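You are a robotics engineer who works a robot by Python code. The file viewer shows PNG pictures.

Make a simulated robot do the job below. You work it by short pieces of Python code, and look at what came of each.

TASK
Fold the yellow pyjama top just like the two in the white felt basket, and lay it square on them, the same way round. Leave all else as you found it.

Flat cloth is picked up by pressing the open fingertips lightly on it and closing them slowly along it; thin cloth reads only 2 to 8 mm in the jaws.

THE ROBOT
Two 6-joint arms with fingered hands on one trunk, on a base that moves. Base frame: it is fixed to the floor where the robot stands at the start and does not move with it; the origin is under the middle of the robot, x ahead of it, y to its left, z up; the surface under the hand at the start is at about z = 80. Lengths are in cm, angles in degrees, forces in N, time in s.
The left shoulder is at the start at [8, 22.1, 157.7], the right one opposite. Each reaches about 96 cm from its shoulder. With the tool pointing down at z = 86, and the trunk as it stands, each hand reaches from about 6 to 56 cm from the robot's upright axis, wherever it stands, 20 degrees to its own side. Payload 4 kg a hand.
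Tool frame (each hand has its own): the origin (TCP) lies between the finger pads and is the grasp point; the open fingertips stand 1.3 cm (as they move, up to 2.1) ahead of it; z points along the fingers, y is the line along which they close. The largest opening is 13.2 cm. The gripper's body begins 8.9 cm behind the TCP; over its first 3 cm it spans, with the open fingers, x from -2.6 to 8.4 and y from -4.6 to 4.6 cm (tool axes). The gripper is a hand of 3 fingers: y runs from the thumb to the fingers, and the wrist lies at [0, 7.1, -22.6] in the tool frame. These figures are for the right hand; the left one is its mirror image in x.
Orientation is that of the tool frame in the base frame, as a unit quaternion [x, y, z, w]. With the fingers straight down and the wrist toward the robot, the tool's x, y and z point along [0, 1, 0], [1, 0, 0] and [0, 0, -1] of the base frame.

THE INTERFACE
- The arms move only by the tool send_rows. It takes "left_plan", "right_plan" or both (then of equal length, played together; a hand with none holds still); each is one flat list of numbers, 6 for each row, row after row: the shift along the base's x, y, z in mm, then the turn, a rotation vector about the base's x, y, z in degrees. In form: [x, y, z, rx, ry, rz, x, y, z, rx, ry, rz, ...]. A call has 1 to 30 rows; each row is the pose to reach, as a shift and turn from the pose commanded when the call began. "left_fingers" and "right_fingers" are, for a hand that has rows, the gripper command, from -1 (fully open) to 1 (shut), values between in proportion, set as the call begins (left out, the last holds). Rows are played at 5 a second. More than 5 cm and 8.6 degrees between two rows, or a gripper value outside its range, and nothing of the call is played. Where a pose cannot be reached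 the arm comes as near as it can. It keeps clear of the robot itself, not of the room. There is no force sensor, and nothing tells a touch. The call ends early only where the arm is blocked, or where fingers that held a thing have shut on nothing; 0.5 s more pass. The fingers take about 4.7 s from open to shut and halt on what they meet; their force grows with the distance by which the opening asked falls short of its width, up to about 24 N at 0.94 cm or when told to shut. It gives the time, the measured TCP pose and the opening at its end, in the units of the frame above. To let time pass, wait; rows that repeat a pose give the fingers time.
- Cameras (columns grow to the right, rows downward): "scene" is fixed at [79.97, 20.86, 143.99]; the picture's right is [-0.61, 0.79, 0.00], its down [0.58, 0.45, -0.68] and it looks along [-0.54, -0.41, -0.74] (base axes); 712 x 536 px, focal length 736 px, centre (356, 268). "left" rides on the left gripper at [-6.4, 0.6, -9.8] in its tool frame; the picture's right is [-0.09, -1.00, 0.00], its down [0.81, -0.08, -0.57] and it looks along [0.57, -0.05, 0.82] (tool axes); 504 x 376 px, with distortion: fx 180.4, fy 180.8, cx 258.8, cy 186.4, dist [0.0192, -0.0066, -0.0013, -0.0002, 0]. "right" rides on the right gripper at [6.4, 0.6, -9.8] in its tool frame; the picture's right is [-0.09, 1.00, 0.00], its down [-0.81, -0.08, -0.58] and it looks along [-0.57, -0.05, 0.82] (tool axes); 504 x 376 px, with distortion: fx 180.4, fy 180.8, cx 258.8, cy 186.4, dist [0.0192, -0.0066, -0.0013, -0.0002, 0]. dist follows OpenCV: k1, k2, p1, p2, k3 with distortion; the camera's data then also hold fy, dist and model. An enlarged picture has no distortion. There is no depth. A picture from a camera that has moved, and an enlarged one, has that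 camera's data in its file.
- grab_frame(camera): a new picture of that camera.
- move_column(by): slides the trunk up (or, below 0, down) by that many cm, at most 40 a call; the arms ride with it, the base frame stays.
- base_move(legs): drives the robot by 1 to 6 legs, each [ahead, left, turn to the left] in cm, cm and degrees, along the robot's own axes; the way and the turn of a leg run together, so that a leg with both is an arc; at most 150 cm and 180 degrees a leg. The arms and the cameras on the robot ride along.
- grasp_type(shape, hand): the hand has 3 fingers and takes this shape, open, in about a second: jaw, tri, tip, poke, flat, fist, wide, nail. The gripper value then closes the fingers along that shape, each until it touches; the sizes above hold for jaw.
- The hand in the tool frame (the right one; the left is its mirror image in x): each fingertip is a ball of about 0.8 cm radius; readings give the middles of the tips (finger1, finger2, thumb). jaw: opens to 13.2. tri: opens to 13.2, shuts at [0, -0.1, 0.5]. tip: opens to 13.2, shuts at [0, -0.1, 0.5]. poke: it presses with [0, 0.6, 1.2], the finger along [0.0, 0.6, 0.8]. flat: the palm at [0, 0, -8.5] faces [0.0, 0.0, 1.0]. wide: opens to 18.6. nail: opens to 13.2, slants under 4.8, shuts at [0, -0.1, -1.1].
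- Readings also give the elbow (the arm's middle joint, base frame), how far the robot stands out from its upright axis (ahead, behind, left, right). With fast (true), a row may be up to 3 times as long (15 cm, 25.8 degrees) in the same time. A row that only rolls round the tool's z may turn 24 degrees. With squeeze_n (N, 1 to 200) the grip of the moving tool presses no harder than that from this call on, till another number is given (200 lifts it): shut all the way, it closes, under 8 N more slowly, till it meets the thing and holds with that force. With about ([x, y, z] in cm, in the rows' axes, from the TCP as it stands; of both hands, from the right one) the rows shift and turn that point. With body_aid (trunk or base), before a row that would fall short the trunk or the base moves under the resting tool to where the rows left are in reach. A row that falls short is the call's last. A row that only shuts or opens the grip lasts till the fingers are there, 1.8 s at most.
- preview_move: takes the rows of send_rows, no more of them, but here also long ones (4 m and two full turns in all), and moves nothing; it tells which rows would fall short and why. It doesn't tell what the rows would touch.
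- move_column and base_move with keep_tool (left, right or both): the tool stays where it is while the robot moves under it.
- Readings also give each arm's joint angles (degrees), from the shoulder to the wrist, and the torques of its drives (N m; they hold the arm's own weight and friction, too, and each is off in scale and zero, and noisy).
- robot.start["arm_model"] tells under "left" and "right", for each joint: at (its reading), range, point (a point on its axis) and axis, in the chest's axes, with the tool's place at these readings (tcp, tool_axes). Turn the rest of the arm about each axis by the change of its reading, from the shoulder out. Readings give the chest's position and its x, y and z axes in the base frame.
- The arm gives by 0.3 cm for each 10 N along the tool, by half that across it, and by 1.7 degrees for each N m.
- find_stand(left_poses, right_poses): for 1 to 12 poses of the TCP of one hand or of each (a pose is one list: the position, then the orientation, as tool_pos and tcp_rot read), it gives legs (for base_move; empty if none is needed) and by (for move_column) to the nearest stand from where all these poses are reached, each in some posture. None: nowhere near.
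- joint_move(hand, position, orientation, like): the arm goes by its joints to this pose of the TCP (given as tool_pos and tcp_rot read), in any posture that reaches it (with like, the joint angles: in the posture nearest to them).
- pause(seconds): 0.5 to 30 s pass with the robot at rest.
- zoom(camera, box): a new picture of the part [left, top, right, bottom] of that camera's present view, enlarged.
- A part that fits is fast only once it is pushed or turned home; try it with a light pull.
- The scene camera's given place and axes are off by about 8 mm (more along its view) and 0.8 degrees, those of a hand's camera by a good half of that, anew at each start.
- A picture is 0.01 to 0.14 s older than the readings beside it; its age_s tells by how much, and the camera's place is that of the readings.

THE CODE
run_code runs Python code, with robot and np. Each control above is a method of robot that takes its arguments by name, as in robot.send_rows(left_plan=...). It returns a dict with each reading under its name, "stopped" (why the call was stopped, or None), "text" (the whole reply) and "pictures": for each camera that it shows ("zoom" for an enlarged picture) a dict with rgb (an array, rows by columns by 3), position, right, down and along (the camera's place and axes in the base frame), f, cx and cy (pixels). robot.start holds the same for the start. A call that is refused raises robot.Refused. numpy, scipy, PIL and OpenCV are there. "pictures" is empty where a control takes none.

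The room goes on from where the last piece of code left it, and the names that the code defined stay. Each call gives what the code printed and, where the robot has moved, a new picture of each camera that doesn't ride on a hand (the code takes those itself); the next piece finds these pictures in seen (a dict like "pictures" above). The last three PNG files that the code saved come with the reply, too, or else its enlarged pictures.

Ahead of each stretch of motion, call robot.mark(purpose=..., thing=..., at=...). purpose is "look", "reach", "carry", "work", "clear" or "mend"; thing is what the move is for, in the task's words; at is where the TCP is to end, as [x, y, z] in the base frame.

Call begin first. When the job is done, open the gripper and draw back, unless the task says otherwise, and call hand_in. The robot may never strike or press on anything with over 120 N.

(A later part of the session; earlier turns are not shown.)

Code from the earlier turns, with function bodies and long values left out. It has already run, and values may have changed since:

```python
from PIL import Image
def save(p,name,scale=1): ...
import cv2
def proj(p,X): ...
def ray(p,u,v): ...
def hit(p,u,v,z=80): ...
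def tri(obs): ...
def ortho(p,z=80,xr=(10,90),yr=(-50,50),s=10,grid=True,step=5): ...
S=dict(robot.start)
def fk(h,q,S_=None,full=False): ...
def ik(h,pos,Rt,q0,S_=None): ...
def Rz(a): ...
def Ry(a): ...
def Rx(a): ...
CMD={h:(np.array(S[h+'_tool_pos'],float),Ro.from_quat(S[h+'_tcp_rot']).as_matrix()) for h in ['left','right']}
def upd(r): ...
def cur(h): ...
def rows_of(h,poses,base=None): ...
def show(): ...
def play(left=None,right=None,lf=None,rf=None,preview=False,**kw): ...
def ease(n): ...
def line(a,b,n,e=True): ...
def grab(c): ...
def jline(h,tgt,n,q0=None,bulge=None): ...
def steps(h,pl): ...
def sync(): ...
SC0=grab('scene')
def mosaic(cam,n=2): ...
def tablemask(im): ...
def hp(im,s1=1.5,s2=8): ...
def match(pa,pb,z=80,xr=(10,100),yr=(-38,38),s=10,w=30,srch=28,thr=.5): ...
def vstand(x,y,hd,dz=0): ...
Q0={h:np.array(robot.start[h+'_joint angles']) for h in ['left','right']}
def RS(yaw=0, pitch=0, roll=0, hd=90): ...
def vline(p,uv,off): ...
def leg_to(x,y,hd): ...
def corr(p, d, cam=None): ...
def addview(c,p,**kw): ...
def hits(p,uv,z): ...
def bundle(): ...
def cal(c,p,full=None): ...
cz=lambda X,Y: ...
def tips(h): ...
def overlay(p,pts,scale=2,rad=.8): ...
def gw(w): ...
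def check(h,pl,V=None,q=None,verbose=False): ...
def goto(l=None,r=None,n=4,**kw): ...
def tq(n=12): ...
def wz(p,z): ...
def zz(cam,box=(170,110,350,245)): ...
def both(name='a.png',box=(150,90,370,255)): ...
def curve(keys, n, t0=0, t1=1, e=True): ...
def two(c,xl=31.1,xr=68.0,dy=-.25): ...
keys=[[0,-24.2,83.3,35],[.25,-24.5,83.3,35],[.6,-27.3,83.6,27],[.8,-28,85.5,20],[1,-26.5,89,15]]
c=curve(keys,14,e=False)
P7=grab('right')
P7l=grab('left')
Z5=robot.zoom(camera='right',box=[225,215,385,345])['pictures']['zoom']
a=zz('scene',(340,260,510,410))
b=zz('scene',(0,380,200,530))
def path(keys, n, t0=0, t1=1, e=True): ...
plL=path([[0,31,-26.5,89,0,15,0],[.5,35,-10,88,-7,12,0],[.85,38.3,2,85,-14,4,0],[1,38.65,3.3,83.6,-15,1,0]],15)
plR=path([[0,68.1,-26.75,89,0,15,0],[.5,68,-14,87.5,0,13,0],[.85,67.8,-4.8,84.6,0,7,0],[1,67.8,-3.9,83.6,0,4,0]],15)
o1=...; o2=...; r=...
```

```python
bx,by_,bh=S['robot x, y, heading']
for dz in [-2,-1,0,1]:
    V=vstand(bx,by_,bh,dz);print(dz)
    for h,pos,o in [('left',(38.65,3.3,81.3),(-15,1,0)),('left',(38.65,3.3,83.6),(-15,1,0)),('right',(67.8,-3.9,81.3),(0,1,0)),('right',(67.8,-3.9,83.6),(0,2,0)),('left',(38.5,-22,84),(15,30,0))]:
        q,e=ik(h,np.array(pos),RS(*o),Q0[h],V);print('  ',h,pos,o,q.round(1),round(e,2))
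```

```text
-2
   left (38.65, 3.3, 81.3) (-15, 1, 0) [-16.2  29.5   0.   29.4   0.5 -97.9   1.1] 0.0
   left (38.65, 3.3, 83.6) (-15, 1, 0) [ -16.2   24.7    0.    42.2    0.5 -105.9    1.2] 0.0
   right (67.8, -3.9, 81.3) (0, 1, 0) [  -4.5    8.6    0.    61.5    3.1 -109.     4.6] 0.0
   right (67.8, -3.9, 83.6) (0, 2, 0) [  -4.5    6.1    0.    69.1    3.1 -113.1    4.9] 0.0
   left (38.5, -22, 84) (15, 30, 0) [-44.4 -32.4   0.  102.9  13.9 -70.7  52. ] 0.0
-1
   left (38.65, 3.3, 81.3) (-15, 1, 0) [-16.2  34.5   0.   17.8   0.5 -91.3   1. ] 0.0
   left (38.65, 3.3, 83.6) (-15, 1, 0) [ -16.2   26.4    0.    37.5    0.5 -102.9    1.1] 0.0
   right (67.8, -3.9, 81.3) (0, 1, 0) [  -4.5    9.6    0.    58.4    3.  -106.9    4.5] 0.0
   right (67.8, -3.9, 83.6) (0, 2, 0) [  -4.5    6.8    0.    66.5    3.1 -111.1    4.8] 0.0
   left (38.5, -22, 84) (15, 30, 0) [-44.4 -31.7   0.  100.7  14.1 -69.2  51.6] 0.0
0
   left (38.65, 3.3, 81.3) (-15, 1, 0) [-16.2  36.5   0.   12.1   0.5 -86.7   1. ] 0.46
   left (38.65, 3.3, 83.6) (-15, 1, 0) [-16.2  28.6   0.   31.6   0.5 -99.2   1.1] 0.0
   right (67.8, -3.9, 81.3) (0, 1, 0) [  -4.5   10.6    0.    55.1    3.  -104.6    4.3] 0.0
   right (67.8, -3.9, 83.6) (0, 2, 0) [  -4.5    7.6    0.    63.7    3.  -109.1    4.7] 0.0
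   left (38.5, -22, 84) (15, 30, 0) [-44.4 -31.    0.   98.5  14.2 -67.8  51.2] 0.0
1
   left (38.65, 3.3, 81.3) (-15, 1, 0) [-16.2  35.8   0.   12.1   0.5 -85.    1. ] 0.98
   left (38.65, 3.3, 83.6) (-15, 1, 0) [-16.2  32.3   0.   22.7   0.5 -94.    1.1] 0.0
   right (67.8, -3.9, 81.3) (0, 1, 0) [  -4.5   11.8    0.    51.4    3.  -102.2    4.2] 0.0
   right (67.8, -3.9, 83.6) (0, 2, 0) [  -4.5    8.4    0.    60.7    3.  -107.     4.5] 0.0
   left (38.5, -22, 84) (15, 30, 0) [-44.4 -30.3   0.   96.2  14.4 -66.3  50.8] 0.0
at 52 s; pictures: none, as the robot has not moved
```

```python
robot.mark(purpose='reach',thing='yellow pyjama top',at=[38.65,3.3,81.5])
r=robot.move_column(by=3);upd(r);sync()
a=CMD['left'][0];b=CMD['right'][0]
plL=path([[0,*a,0,15,0],[.5,35,-10,88.5,-7,17,0],[.85,38.3,2,85,-14,5,0],[1,38.65,3.3,83.6,-15,1,0]],15)
plR=path([[0,*b,0,15,0],[.5,68,-14,88,0,15,0],[.85,67.8,-4.8,84.6,0,6,0],[1,67.8,-3.9,83.6,0,2.5,0]],15)
check('left',plL);check('right',plR);print(steps('left',plL))
def mark_o(im,pts,xr,yr,s):
    for X in pts: cv2.circle(im,(int((yr[1]-X[1])*s),int((xr[1]-X[0])*s)),int(.8*s),(255,0,0),1)
    return im
def go(plL,plR,**kw):
    k2={k:v for k,v in kw.items() if k in('about','fast')}
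    r=play(left=plL,right=plR,preview=True,**k2)
    if 'every row' not in r['text']: raise Exception('not in reach')
    r=play(left=plL,right=plR,**kw);show();return r
go(plL,plR,lf=gw(4.2),rf=gw(4.2))
print(np.array(tips('left')+tips('right')))
P8=grab('right');P8l=grab('left')
o1=mark_o(ortho(cal('right',P8),80.8,(58,76),(-14,6),30),tips('right'),(58,76),(-14,6),30)
o2=mark_o(ortho(cal('left',P8l),80.8,(29,47),(-8,12),30),tips('left'),(29,47),(-8,12),30)
Image.fromarray(np.hstack([o2,o1])).save('a.png');both('b.png',(100,40,400,265))
```

```text
left max err 0.00 qmin [ -18.  -37.    0.   39.    0. -111.    1.] qmax [ -16.   26.    0.  120.    8. -105.   18.] max dq 10.9
right max err 0.00 qmin [ -13.  -38.    0.   68.    3. -112.    5.] qmax [  -5.    7.    0.  120.    6. -106.   13.] max dq 6.8
(np.float64(3.542913493176616), np.float64(3.869793566309323))
every row is in reach
left fingertips at the last pose, as now bent (base frame): [[40.5, 5.5, 83.2], [38.2, 6.3, 83.2], [38.0, 0.7, 83.2]]
right fingertips at the last pose, as now bent (base frame): [[66.6, -1.2, 83.3], [69.0, -1.2, 83.3], [67.8, -6.5, 83.1]]
left [38.69  3.46 83.6 ] cmd [38.65  3.3  83.6 ] roterr 0.2 w 4.29 q [-16.1, 24.3, 0.0, 43.1, 0.5, -106.2, 1.3] tq [0.12, 15.83, -0.04, 4.97, 0.0, -0.6, 0.05]
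right [67.83 -3.76 83.62] cmd [67.8 -3.9 83.6] roterr 0.3 w 4.16 q [-4.8, 5.5, 0.0, 70.3, 3.1, -112.8, 5.2] tq [0.01, 9.05, 0.24, 5.91, 0.14, -0.5, -0.03]
t 57.3 stopped None base [48.97, -45.55, 90.1] chest [49.1, -45.1, 155.67]
[[40.65  5.95 83.1 ]
 [38.27  6.49 83.17]
 [37.94  0.53 83.15]
 [66.62 -0.81 83.2 ]
 [69.11 -0.87 83.22]
 [67.78 -6.74 83.07]]
at 57 s; pictures: scene, a.png, b.png
```

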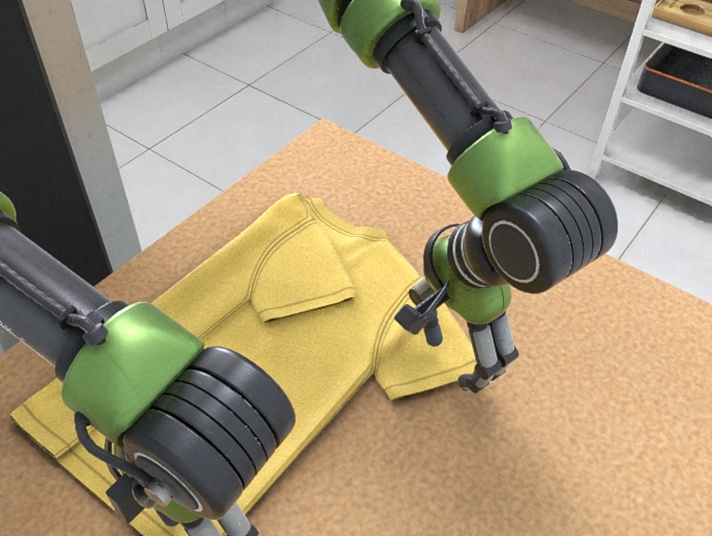

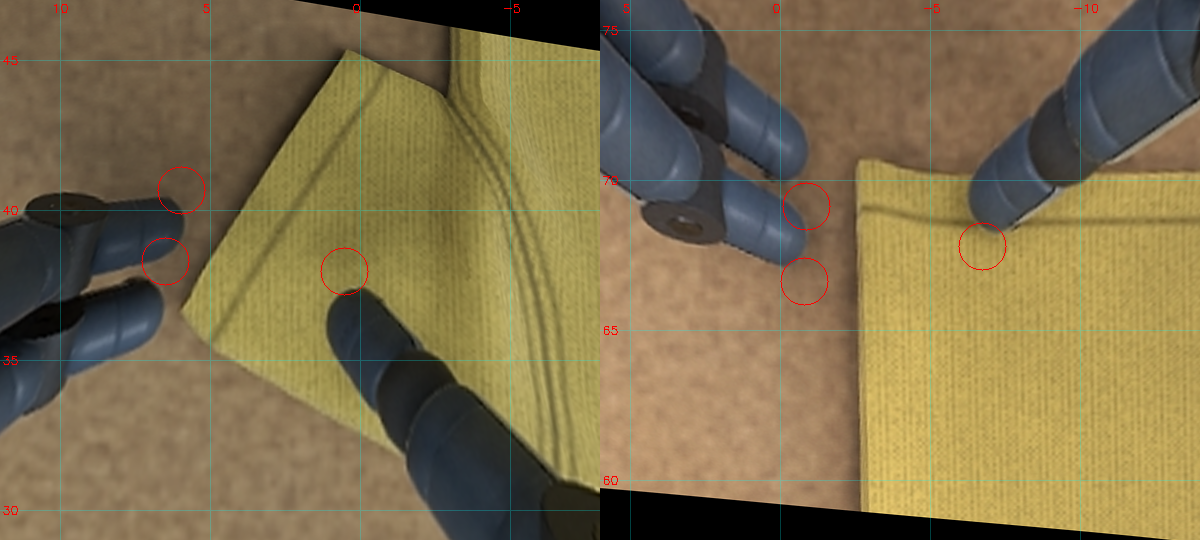

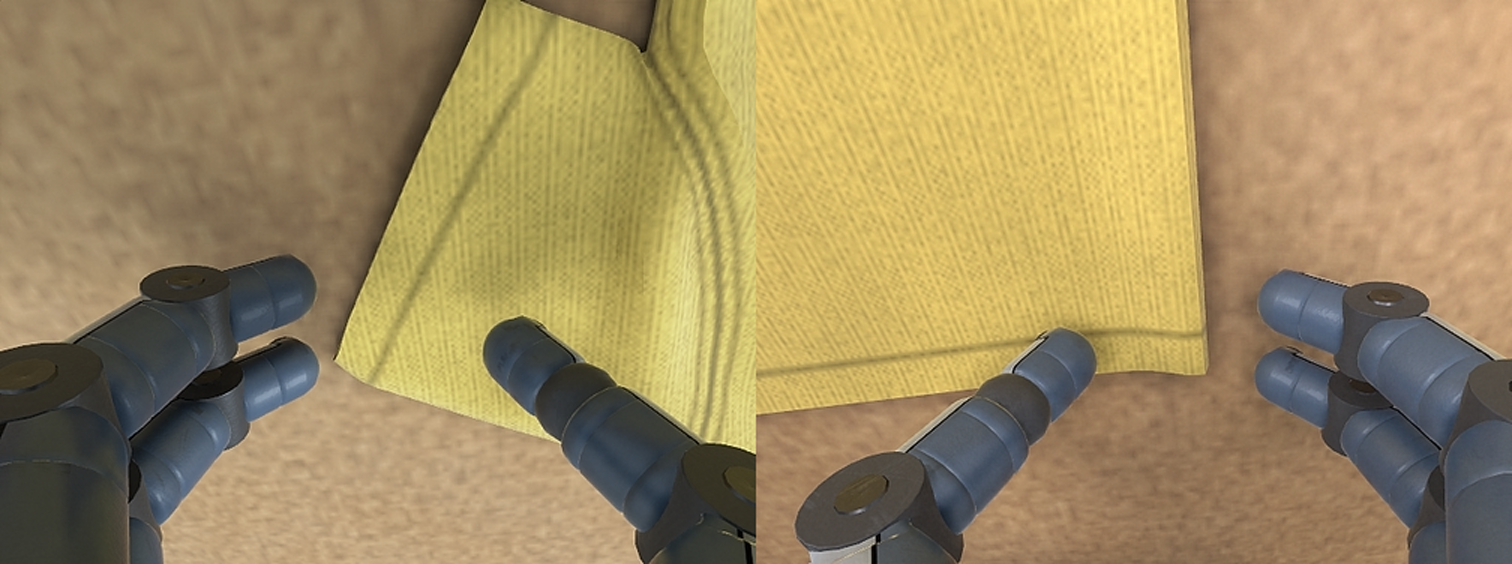

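```python
r=goto((np.array([38.4,3.1,81.25]),RS(-15,1)),(np.array([67.8,-4.1,81.25]),RS(0,1)),5);show()
robot.mark(purpose='work',thing='yellow pyjama top',at=[38.4,3.1,81.3])
r=play(left=[CMD['left']],right=[CMD['right']],lf=1,rf=1,squeeze_n=7);show()
print(S['left_fingertips'],S['right_fingertips'])
both('b.png')
```

```text
left [38.5   3.26 81.56] cmd [38.4   3.1  81.25] roterr 0.3 w 4.26 q [-15.9, 28.3, 0.0, 32.0, 0.4, -99.5, 1.0] tq [0.84, 14.03, 0.02, 2.89, -0.23, 0.47, 0.09]
right [67.83 -4.03 81.54] cmd [67.8  -4.1  81.25] roterr 0.4 w 4.19 q [-4.7, 8.3, 0.0, 62.4, 3.1, -109.8, 4.8] tq [-0.67, 8.66, -0.1, 4.02, 0.37, 0.4, -0.05]
t 59.0 stopped None base [48.97, -45.56, 90.1] chest [49.13, -45.28, 155.69]
left [38.4   3.13 81.44] cmd [38.4   3.1  81.25] roterr 0.4 w 1.12 q [-15.9, 28.3, 0.0, 31.9, 0.4, -99.4, 1.0] tq [0.17, 16.32, 0.05, 4.62, -0.11, 0.49, 0.07]
right [67.76 -4.14 81.46] cmd [67.8  -4.1  81.25] roterr 0.3 w 0.74 q [-4.7, 8.2, 0.0, 62.4, 3.2, -109.7, 4.8] tq [0.18, 10.56, -0.1, 4.85, 0.08, 0.45, 0.01]
t 62.5 stopped None base [48.97, -45.56, 90.1] chest [49.09, -45.31, 155.67]
[[-1.18, -0.28, 0.29], [1.18, -0.4, 0.3], [-0.03, -2.32, 0.19]] [[1.22, -0.31, 0.34], [-1.16, -0.47, 0.24], [-0.01, -1.94, 0.24]]
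at 63 s; pictures: scene, b.png
```

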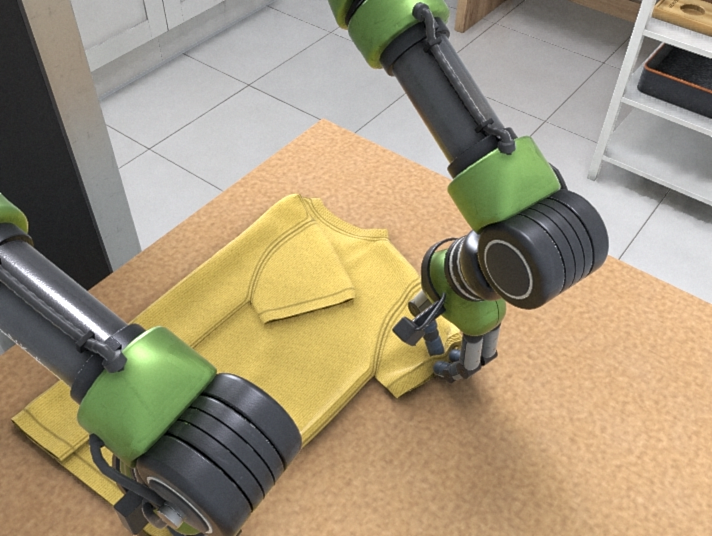

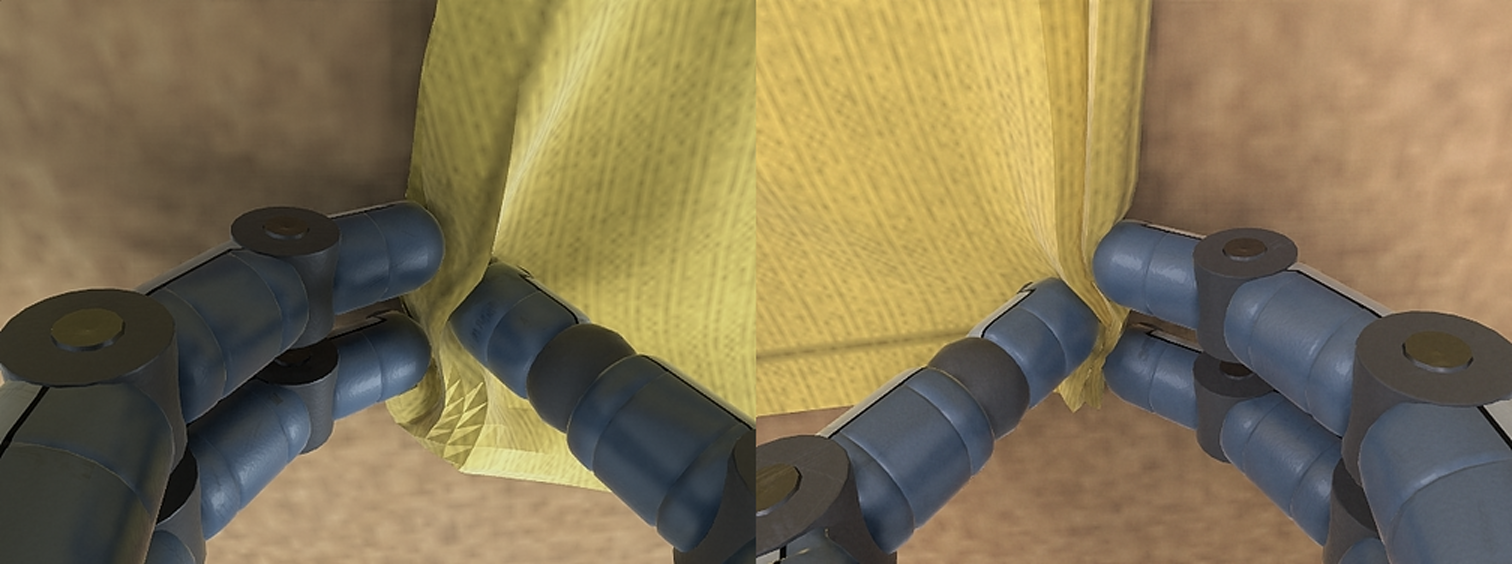

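```python
def pinch_off(h):
    t=np.array(S[h+'_fingertips']);return np.array([0,(t[:2,1].mean()+t[2,1])/2,t[:,2].mean()])
def ppath(keys,off,n,t0=0,t1=1,e=True):
    return [(p-R@off,R) for p,R in path(keys,n,t0,t1,e)]
def pinch_pos(h):
    p,R=cur(h);return p+R@pinch_off(h)
oL,oR=pinch_off('left'),pinch_off('right');print(oL,oR,pinch_pos('left'),pinch_pos('right'))
KL=[[0,38.05,1.8,81.1,-15,1,0],[.15,38.05,0.5,84.5,-14,8,0],[.33,38.05,-3.8,89,-8,19,0],[.52,38.05,-10.3,90.7,0,26,0],[.72,38.05,-16.3,88.8,8,30,0],[.88,38.05,-19.8,85.4,13,30,0],[1,38.05,-21,83.1,15,30,0]]
KR=[[0,67.8,-5.3,81.1,0,1,0],[.15,67.8,-5.7,82.4,0,6,0],[.33,67.8,-7.3,84.1,0,15,0],[.52,67.8,-9.8,84.7,0,23,0],[.72,67.8,-11.9,84.1,0,28,0],[.88,67.8,-12.9,83.2,0,30,0],[1,67.8,-13.3,82.6,0,30,0]]
check('left',ppath(KL,oL,25));check('right',ppath(KR,oR,25))
plL=[CMD['left']]+ppath(KL,oL,10,0,.4);plR=[CMD['right']]+ppath(KR,oR,10,0,.4)
robot.mark(purpose='work',thing='yellow pyjama top',at=[38,-20,84])
go(plL,plR,lf=1,rf=1,squeeze_n=12)
print(S['left_fingertips'],S['right_fingertips'])
both('b.png',(100,40,400,265))
```

```text
[ 0.   -1.33  0.26] [ 0.   -1.17  0.27] [38.06  1.85 81.16] [67.76 -5.3  81.17]
left max err 0.00 qmin [ -36.  -31.    0.   36.    0. -110.    1.] qmax [-16.  27.   0. 110.  14. -73.  44.] max dq 7.8
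right max err 0.00 qmin [  -9.  -23.    0.   63.    2. -109.    5.] qmax [ -5.   8.   0.  98.   3. -84.   9.] max dq 3.8
every row is in reach
left fingertips at the last pose, as now bent (base frame): [[39.4, -5.2, 90.3], [37.0, -5.1, 90.3], [38.0, -6.9, 89.6]]
right fingertips at the last pose, as now bent (base frame): [[66.6, -7.3, 84.7], [69.0, -7.4, 84.7], [67.8, -8.9, 84.3]]
left [38.17 -4.81 90.72] cmd [38.17 -4.93 90.63] roterr 0.2 w 0.61 q [-21.2, -7.8, 0.0, 98.0, 3.5, -107.9, 17.3] tq [-0.44, 6.21, -0.02, 6.13, 0.08, -0.14, 0.11]
right [67.76 -7.11 85.16] cmd [67.8  -7.15 85.04] roterr 0.3 w 0.54 q [-6.4, -10.3, 0.0, 91.0, 2.4, -102.5, 6.6] tq [-0.14, 4.43, -0.17, 6.59, 0.09, -0.1, 0.03]
t 65.3 stopped None base [48.97, -45.56, 90.1] chest [49.07, -45.38, 155.67]
[[-1.22, -0.51, 0.18], [1.19, -0.42, 0.23], [0.0, -1.93, 0.16]] [[1.21, -0.41, 0.32], [-1.13, -0.48, 0.28], [-0.03, -1.75, 0.2]]
at 65 s; pictures: scene, b.png
```

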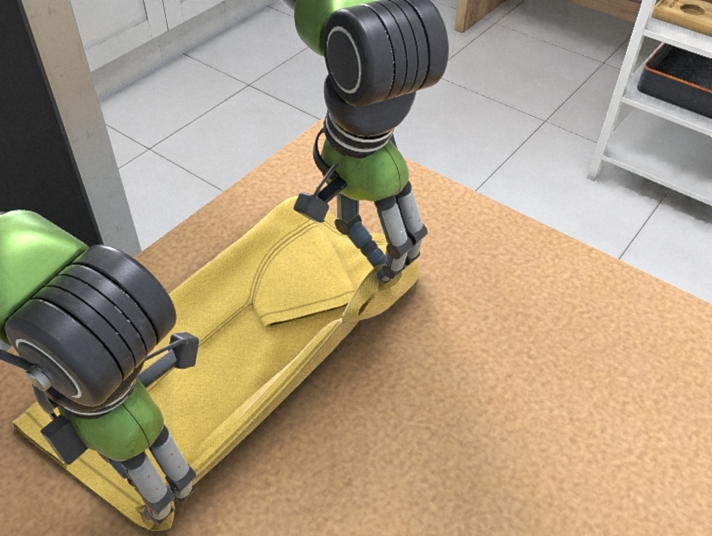

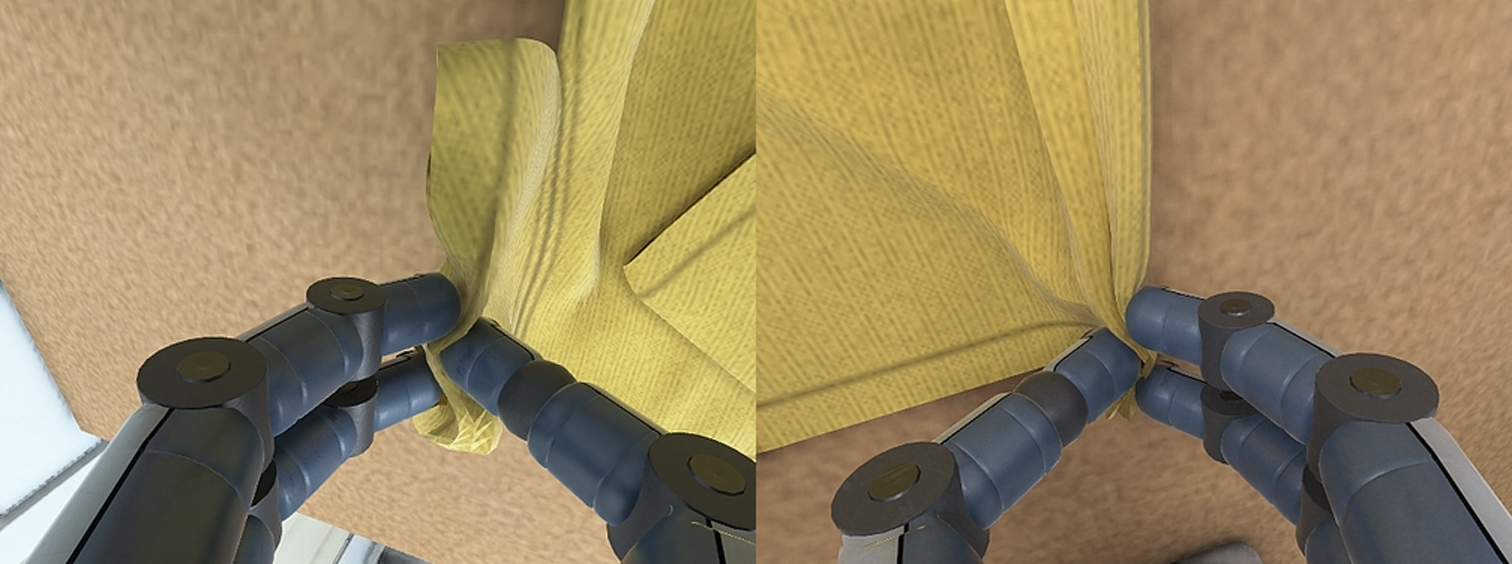

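```python
save(zz('scene',(270,200,450,380)),'a.png',1.5);save(zz('scene',(100,340,360,535)),'b.png',1.5)
```

```text
at 65 s; pictures: a.png, b.png
```

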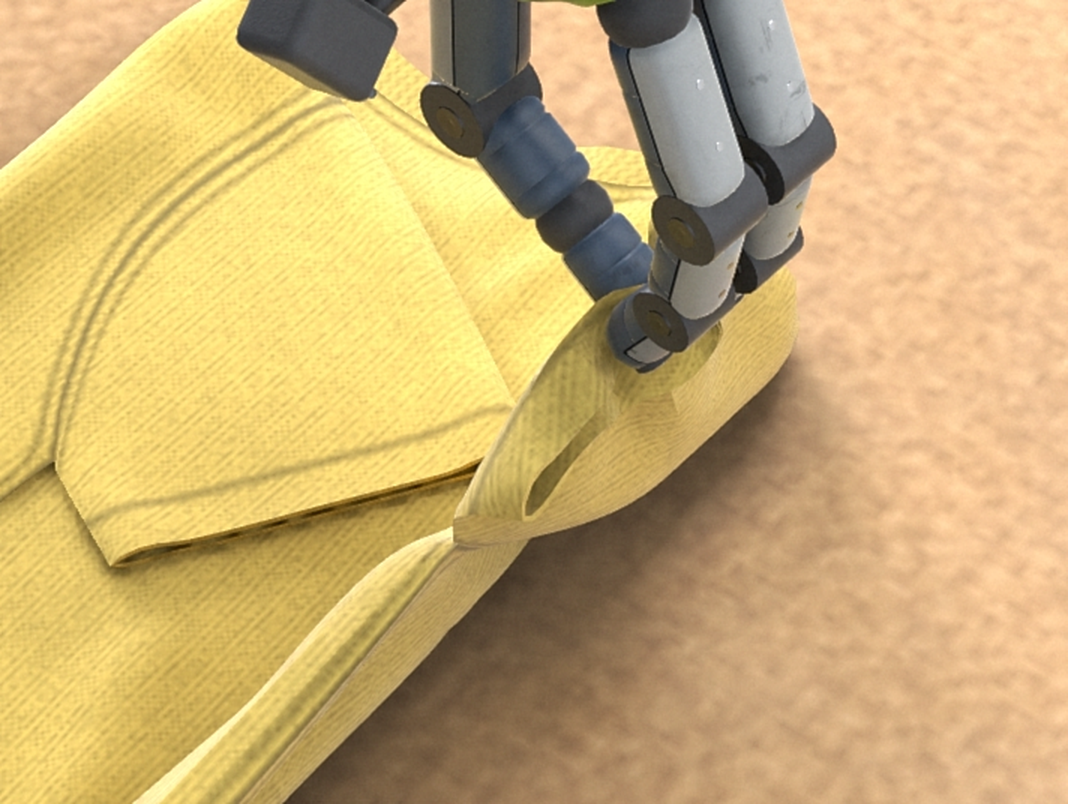

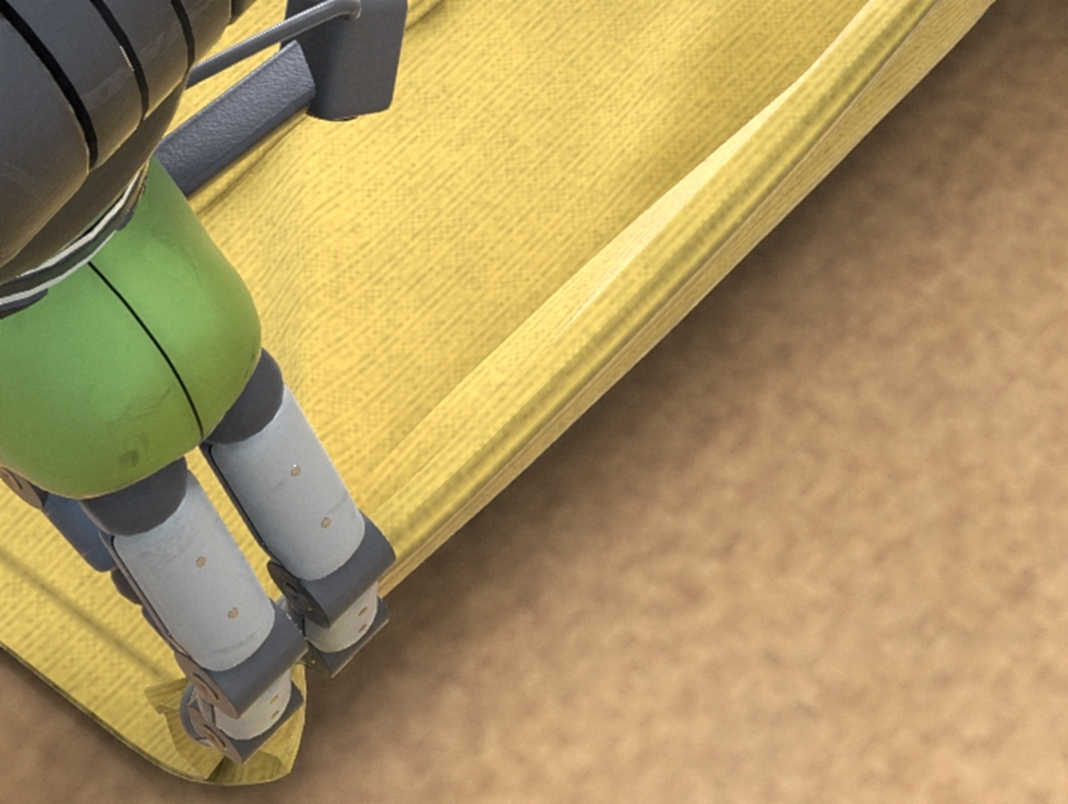

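```python
oL,oR=pinch_off('left'),pinch_off('right')
plL=ppath(KL,oL,16,.4,1);plR=ppath(KR,oR,16,.4,1)
go(plL,plR)
sc=cal('scene',grab('scene'));Image.fromarray(ortho(sc,81.3,(20,78),(-34,4),18)).save('a.png')
both('b.png',(60,0,440,285));save(zz('scene',(0,170,480,530)),'c.png',1.8)
```

```text
every row is in reach
left fingertips at the last pose, as now bent (base frame): [[39.0, -20.1, 83.6], [36.7, -20.6, 83.2], [38.2, -21.5, 82.8]]
right fingertips at the last pose, as now bent (base frame): [[66.6, -12.6, 83.0], [69.0, -12.7, 82.9], [67.8, -13.9, 82.4]]
left [ 37.73 -20.02  83.91] cmd [ 37.74 -20.09  83.84] roterr 0.2 w 0.58 q [-36.5, -31.0, 0.0, 102.0, 13.7, -73.0, 44.5] tq [0.39, -1.69, 0.11, 5.06, 0.16, 0.01, 0.08]
right [ 67.79 -12.43  83.44] cmd [ 67.8  -12.48  83.38] roterr 0.4 w 0.54 q [-9.4, -23.6, 0.0, 97.3, 1.7, -83.8, 9.3] tq [0.66, 0.59, 0.01, 5.8, 0.09, 0.12, -0.04]
t 69.0 stopped None base [48.97, -45.55, 90.1] chest [49.04, -45.43, 155.67]
at 69 s; pictures: scene, a.png, b.png, c.png
```

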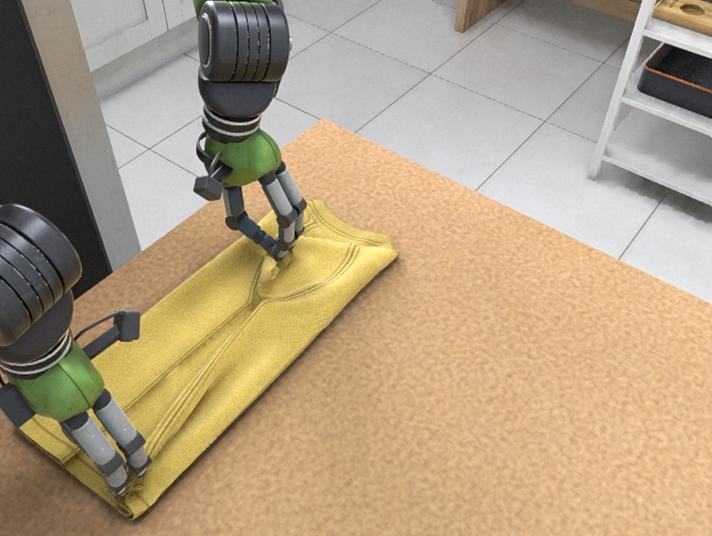

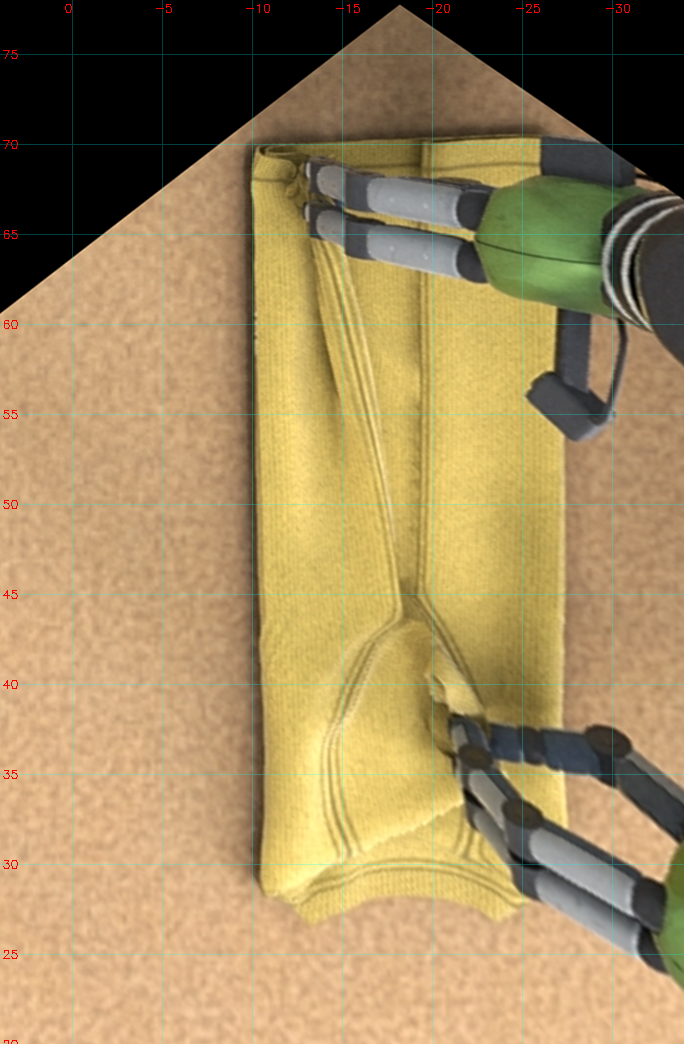

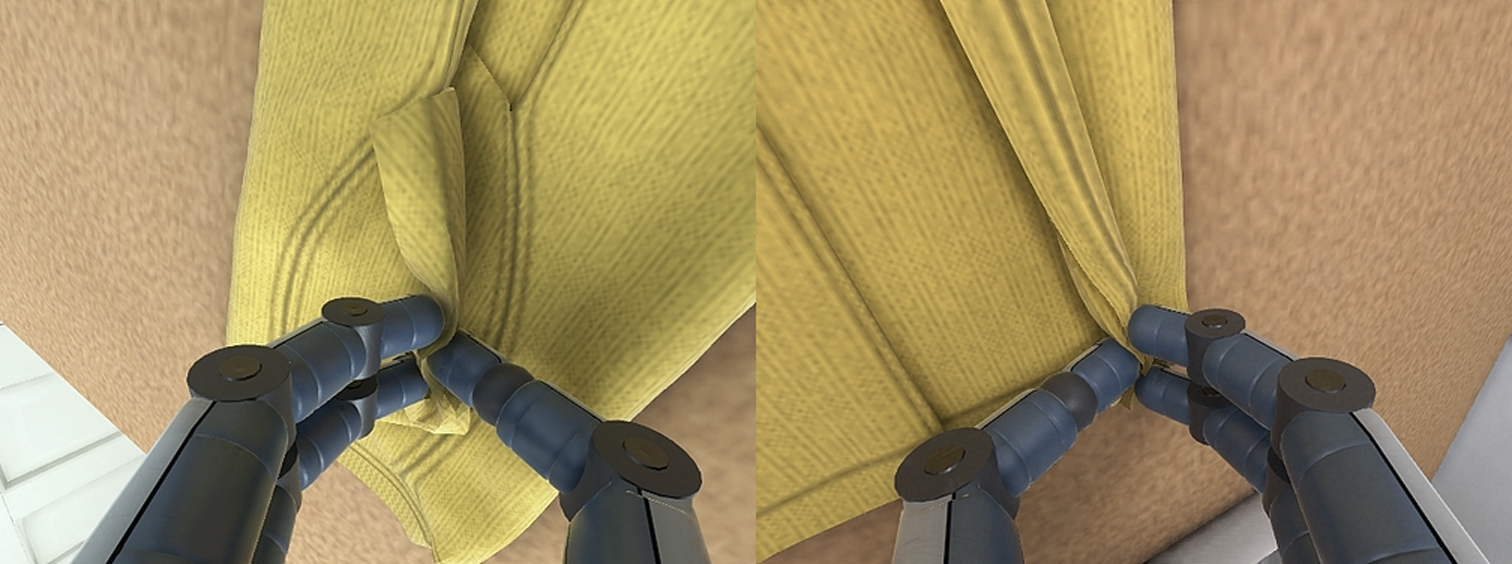

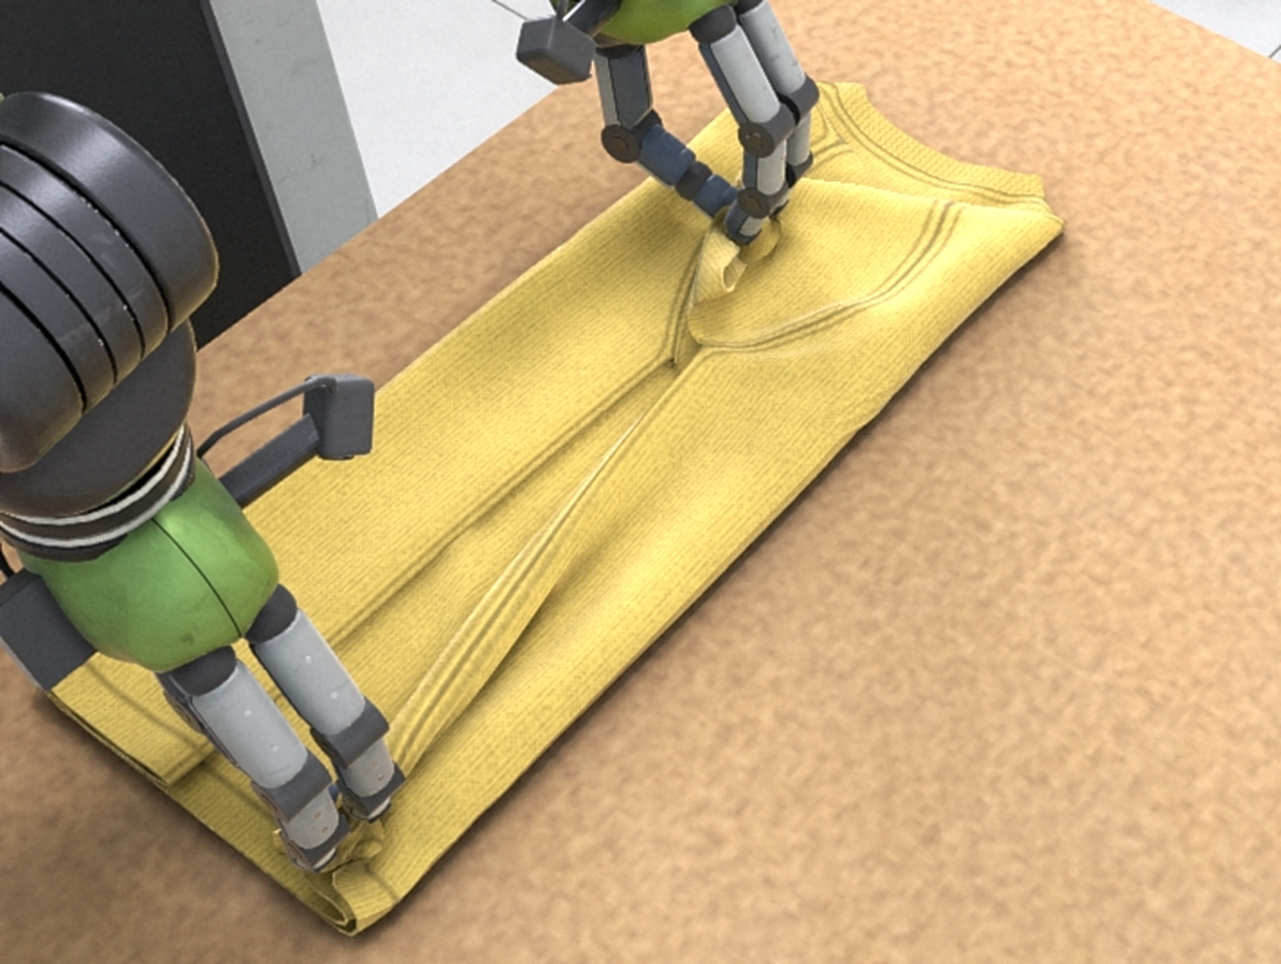

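```python
a=CMD['left'][0];b=CMD['right'][0]
plL=path([[0,*a,15,30,0],[.3,a[0]+.1,a[1]-.4,84.05,15,29,0],[.7,a[0]+.9,a[1]-4.0,84.5,13,22,0],[1,a[0]+1.3,a[1]-6.3,86.5,10,16,0]],12,e=False)
plR=path([[0,*b,0,30,0],[.3,b[0],b[1]-.4,83.5,0,29,0],[.7,b[0],b[1]-3.4,83.8,0,22,0],[1,b[0],b[1]-5.5,86,0,16,0]],12,e=False)
robot.mark(purpose='clear',thing='yellow pyjama top',at=[39,-26.4,86.5])
go(plL,plR,lf=gw(3),rf=gw(3))
SC2=cal('scene',grab('scene'));Image.fromarray(ortho(SC2,81.3,(20,78),(-34,4),18)).save('a.png')
both('b.png',(60,0,440,285));save(zz('scene',(0,170,480,530)),'c.png',1.8)
```

```text
every row is in reach
left fingertips at the last pose, as now bent (base frame): [[40.3, -26.5, 86.2], [38.0, -27.0, 86.1], [39.4, -28.1, 85.8]]
right fingertips at the last pose, as now bent (base frame): [[66.6, -18.2, 85.7], [69.0, -18.3, 85.6], [67.8, -19.6, 85.4]]
left [ 39.01 -26.34  86.55] cmd [ 39.04 -26.39  86.5 ] roterr 0.3 w 2.98 q [-43.3, -31.8, 0.0, 108.4, 20.6, -89.5, 49.9] tq [-0.03, -2.05, 0.07, 5.49, 0.2, -0.17, 0.05]
right [ 67.82 -17.93  86.05] cmd [ 67.8  -17.98  86.  ] roterr 0.2 w 3.04 q [-9.3, -25.1, 0.0, 103.8, 3.9, -102.3, 9.6] tq [0.54, 0.2, 0.18, 5.78, 0.05, -0.27, -0.03]
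t 72.8 stopped None base [48.97, -45.55, 90.1] chest [49.05, -45.45, 155.67]
at 73 s; pictures: scene, a.png, b.png, c.png
```

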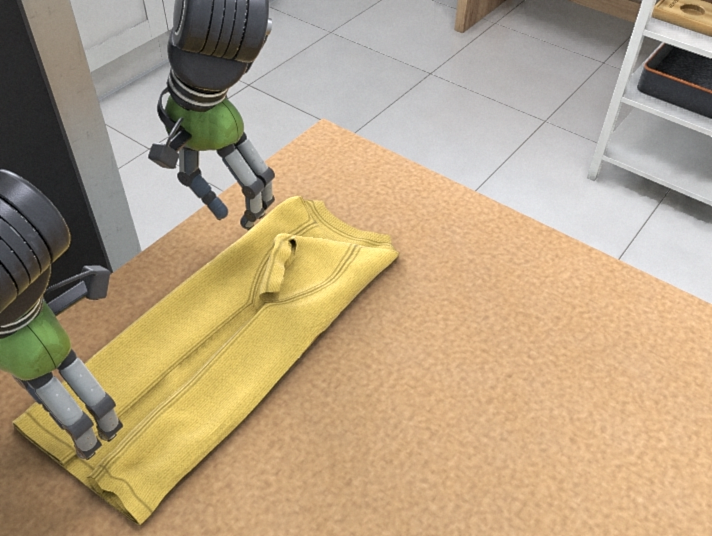

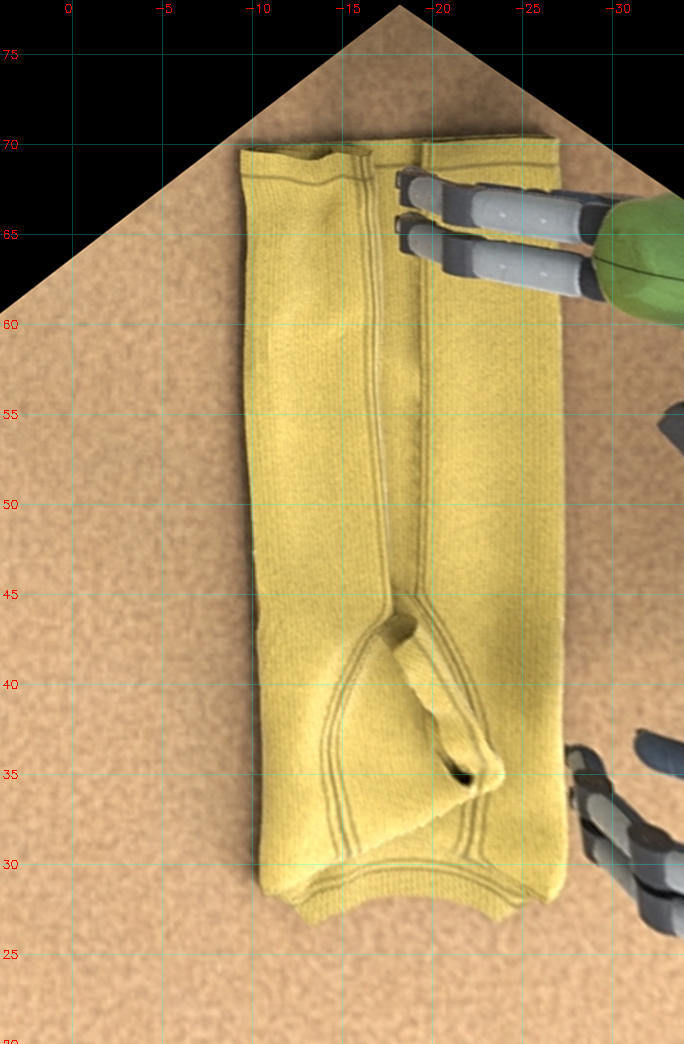

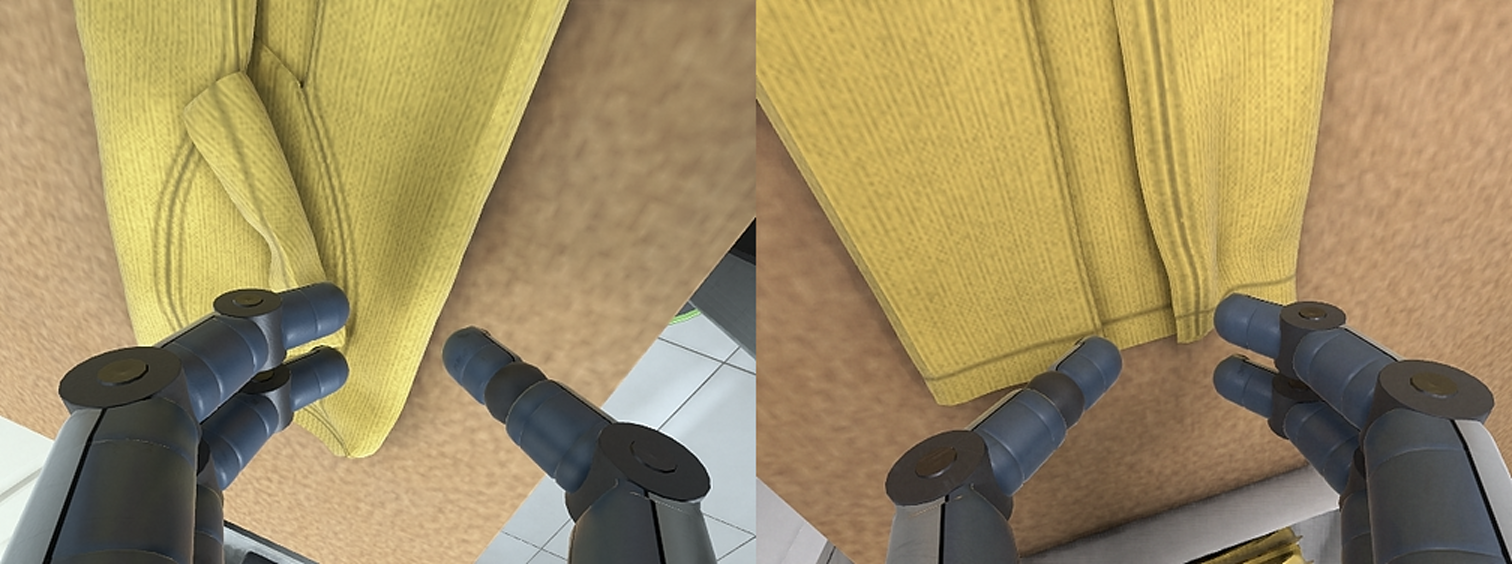

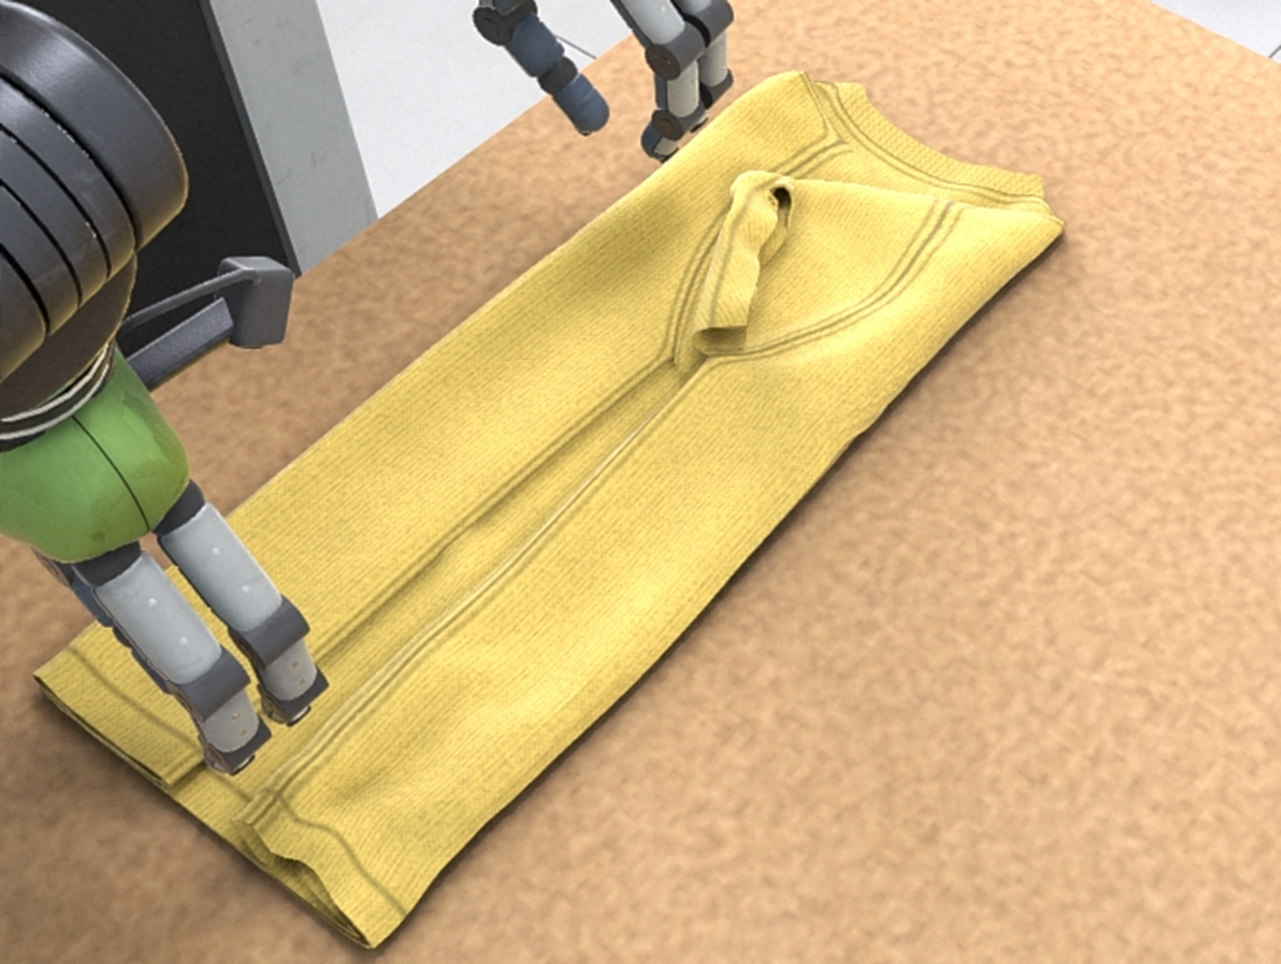

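```python
a=zz('scene',(230,215,350,320));b=zz('left',(130,10,290,200))
fl=grab('left')
save(a,'a.png',1.5);save(b,'b.png',2)
ZA=cal('scene',a,SC0);ZB=cal('left',b,fl)
print({k:v for k,v in a.items() if k!='rgb'},{k:v for k,v in b.items() if k!='rgb'},{k:v for k,v in fl.items() if k!='rgb'})
```

```text
{'position': array([ 79.97,  20.86, 143.99]), 'right': array([-0.61,  0.79,  0.  ]), 'down': array([ 0.58,  0.45, -0.68]), 'along': array([-0.54, -0.41, -0.74]), 'f': 3758.8, 'cx': 692.9, 'cy': 270.6, 'age_s': 0.04} {'position': array([ 45.29, -27.43,  96.49]), 'right': array([ 0.27, -0.93, -0.27]), 'down': array([-0.79, -0.37,  0.49]), 'along': array([-0.55,  0.08, -0.83]), 'f': 363.5, 'cx': 349.2, 'cy': 349.0, 'age_s': 0.028} {'position': array([ 45.29, -27.43,  96.49]), 'right': array([ 0.27, -0.93, -0.27]), 'down': array([-0.79, -0.37,  0.49]), 'along': array([-0.55,  0.08, -0.83]), 'f': 180.4, 'cx': 258.8, 'cy': 186.4, 'fy': 180.8, 'dist': array([ 0.02, -0.01, -0.  , -0.  ,  0.  ]), 'model': 'radial', 'age_s': 0.028}
at 73 s; pictures: a.png, b.png
```

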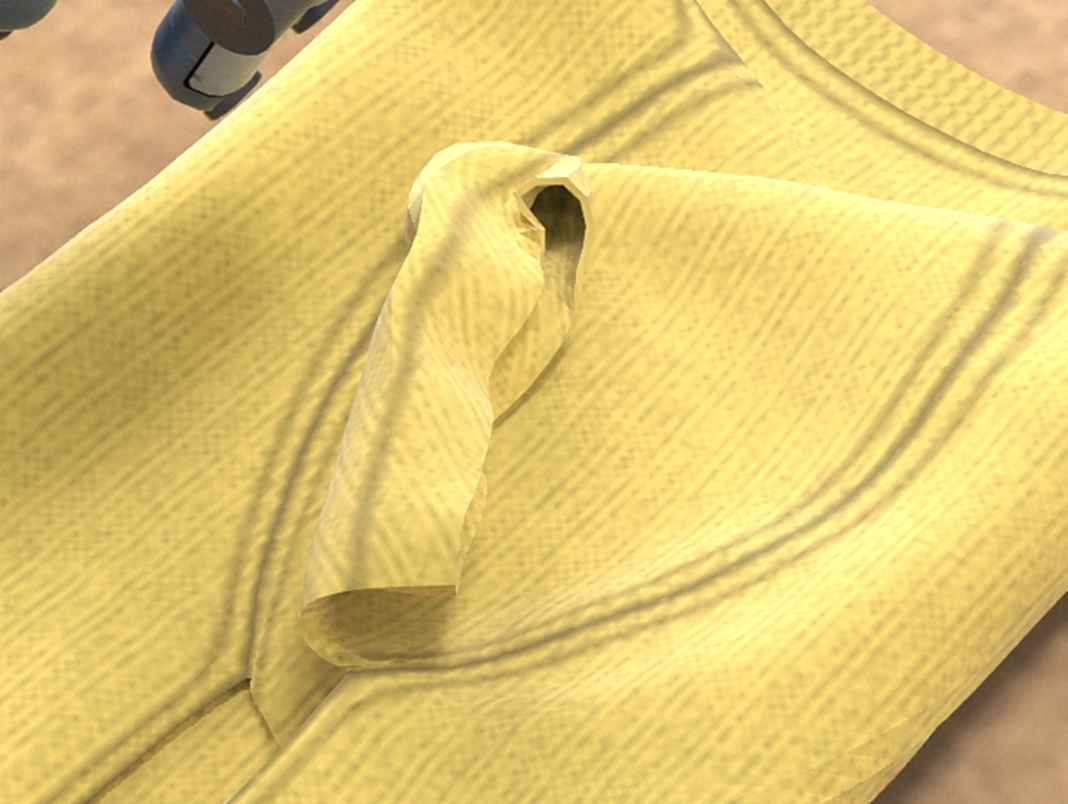

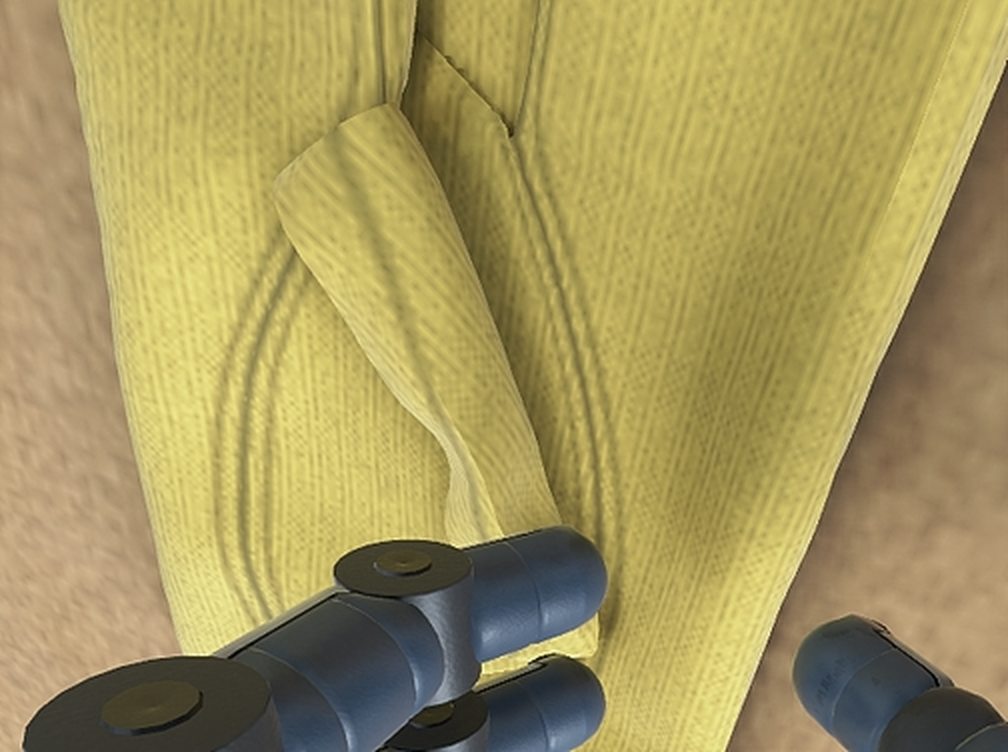

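```python
for n,ua,ub in [('cuff corner',(457,590),(274,185)),('armpit1',(249,680),(513,136)),('stitch',(352,592),(335,132))]:
    print(n,tri([(ZA,ua[0]/1.5,ua[1]/1.5),(ZB,ub[0]/2,ub[1]/2)]))
for n,ua,z in [('tip',(580,170),83.2),('edge mid',(493,420),83.2),('low lip',(570,330),82.3),('roll out',(410,200),82.6),('roll out2',(302,615),82.6)]:
    print(n,hit(ZA,ua[0]/1.5,ua[1]/1.5,z))
```

```text
cuff corner (array([ 42.99, -16.32,  83.33]), [0.03, 0.03])
armpit1 (array([ 44.68, -19.23,  80.7 ]), [0.08, 0.08])
stitch (array([ 44.  , -17.49,  83.32]), [0.04, 0.04])
tip [ 35.34 -20.58  83.2 ]
edge mid [ 40.12 -18.19  83.2 ]
low lip [ 37.4  -19.08  82.3 ]
roll out [ 37.02 -22.63  82.6 ]
roll out2 [ 44.3  -18.22  82.6 ]
at 73 s; pictures: none, as the robot has not moved
```

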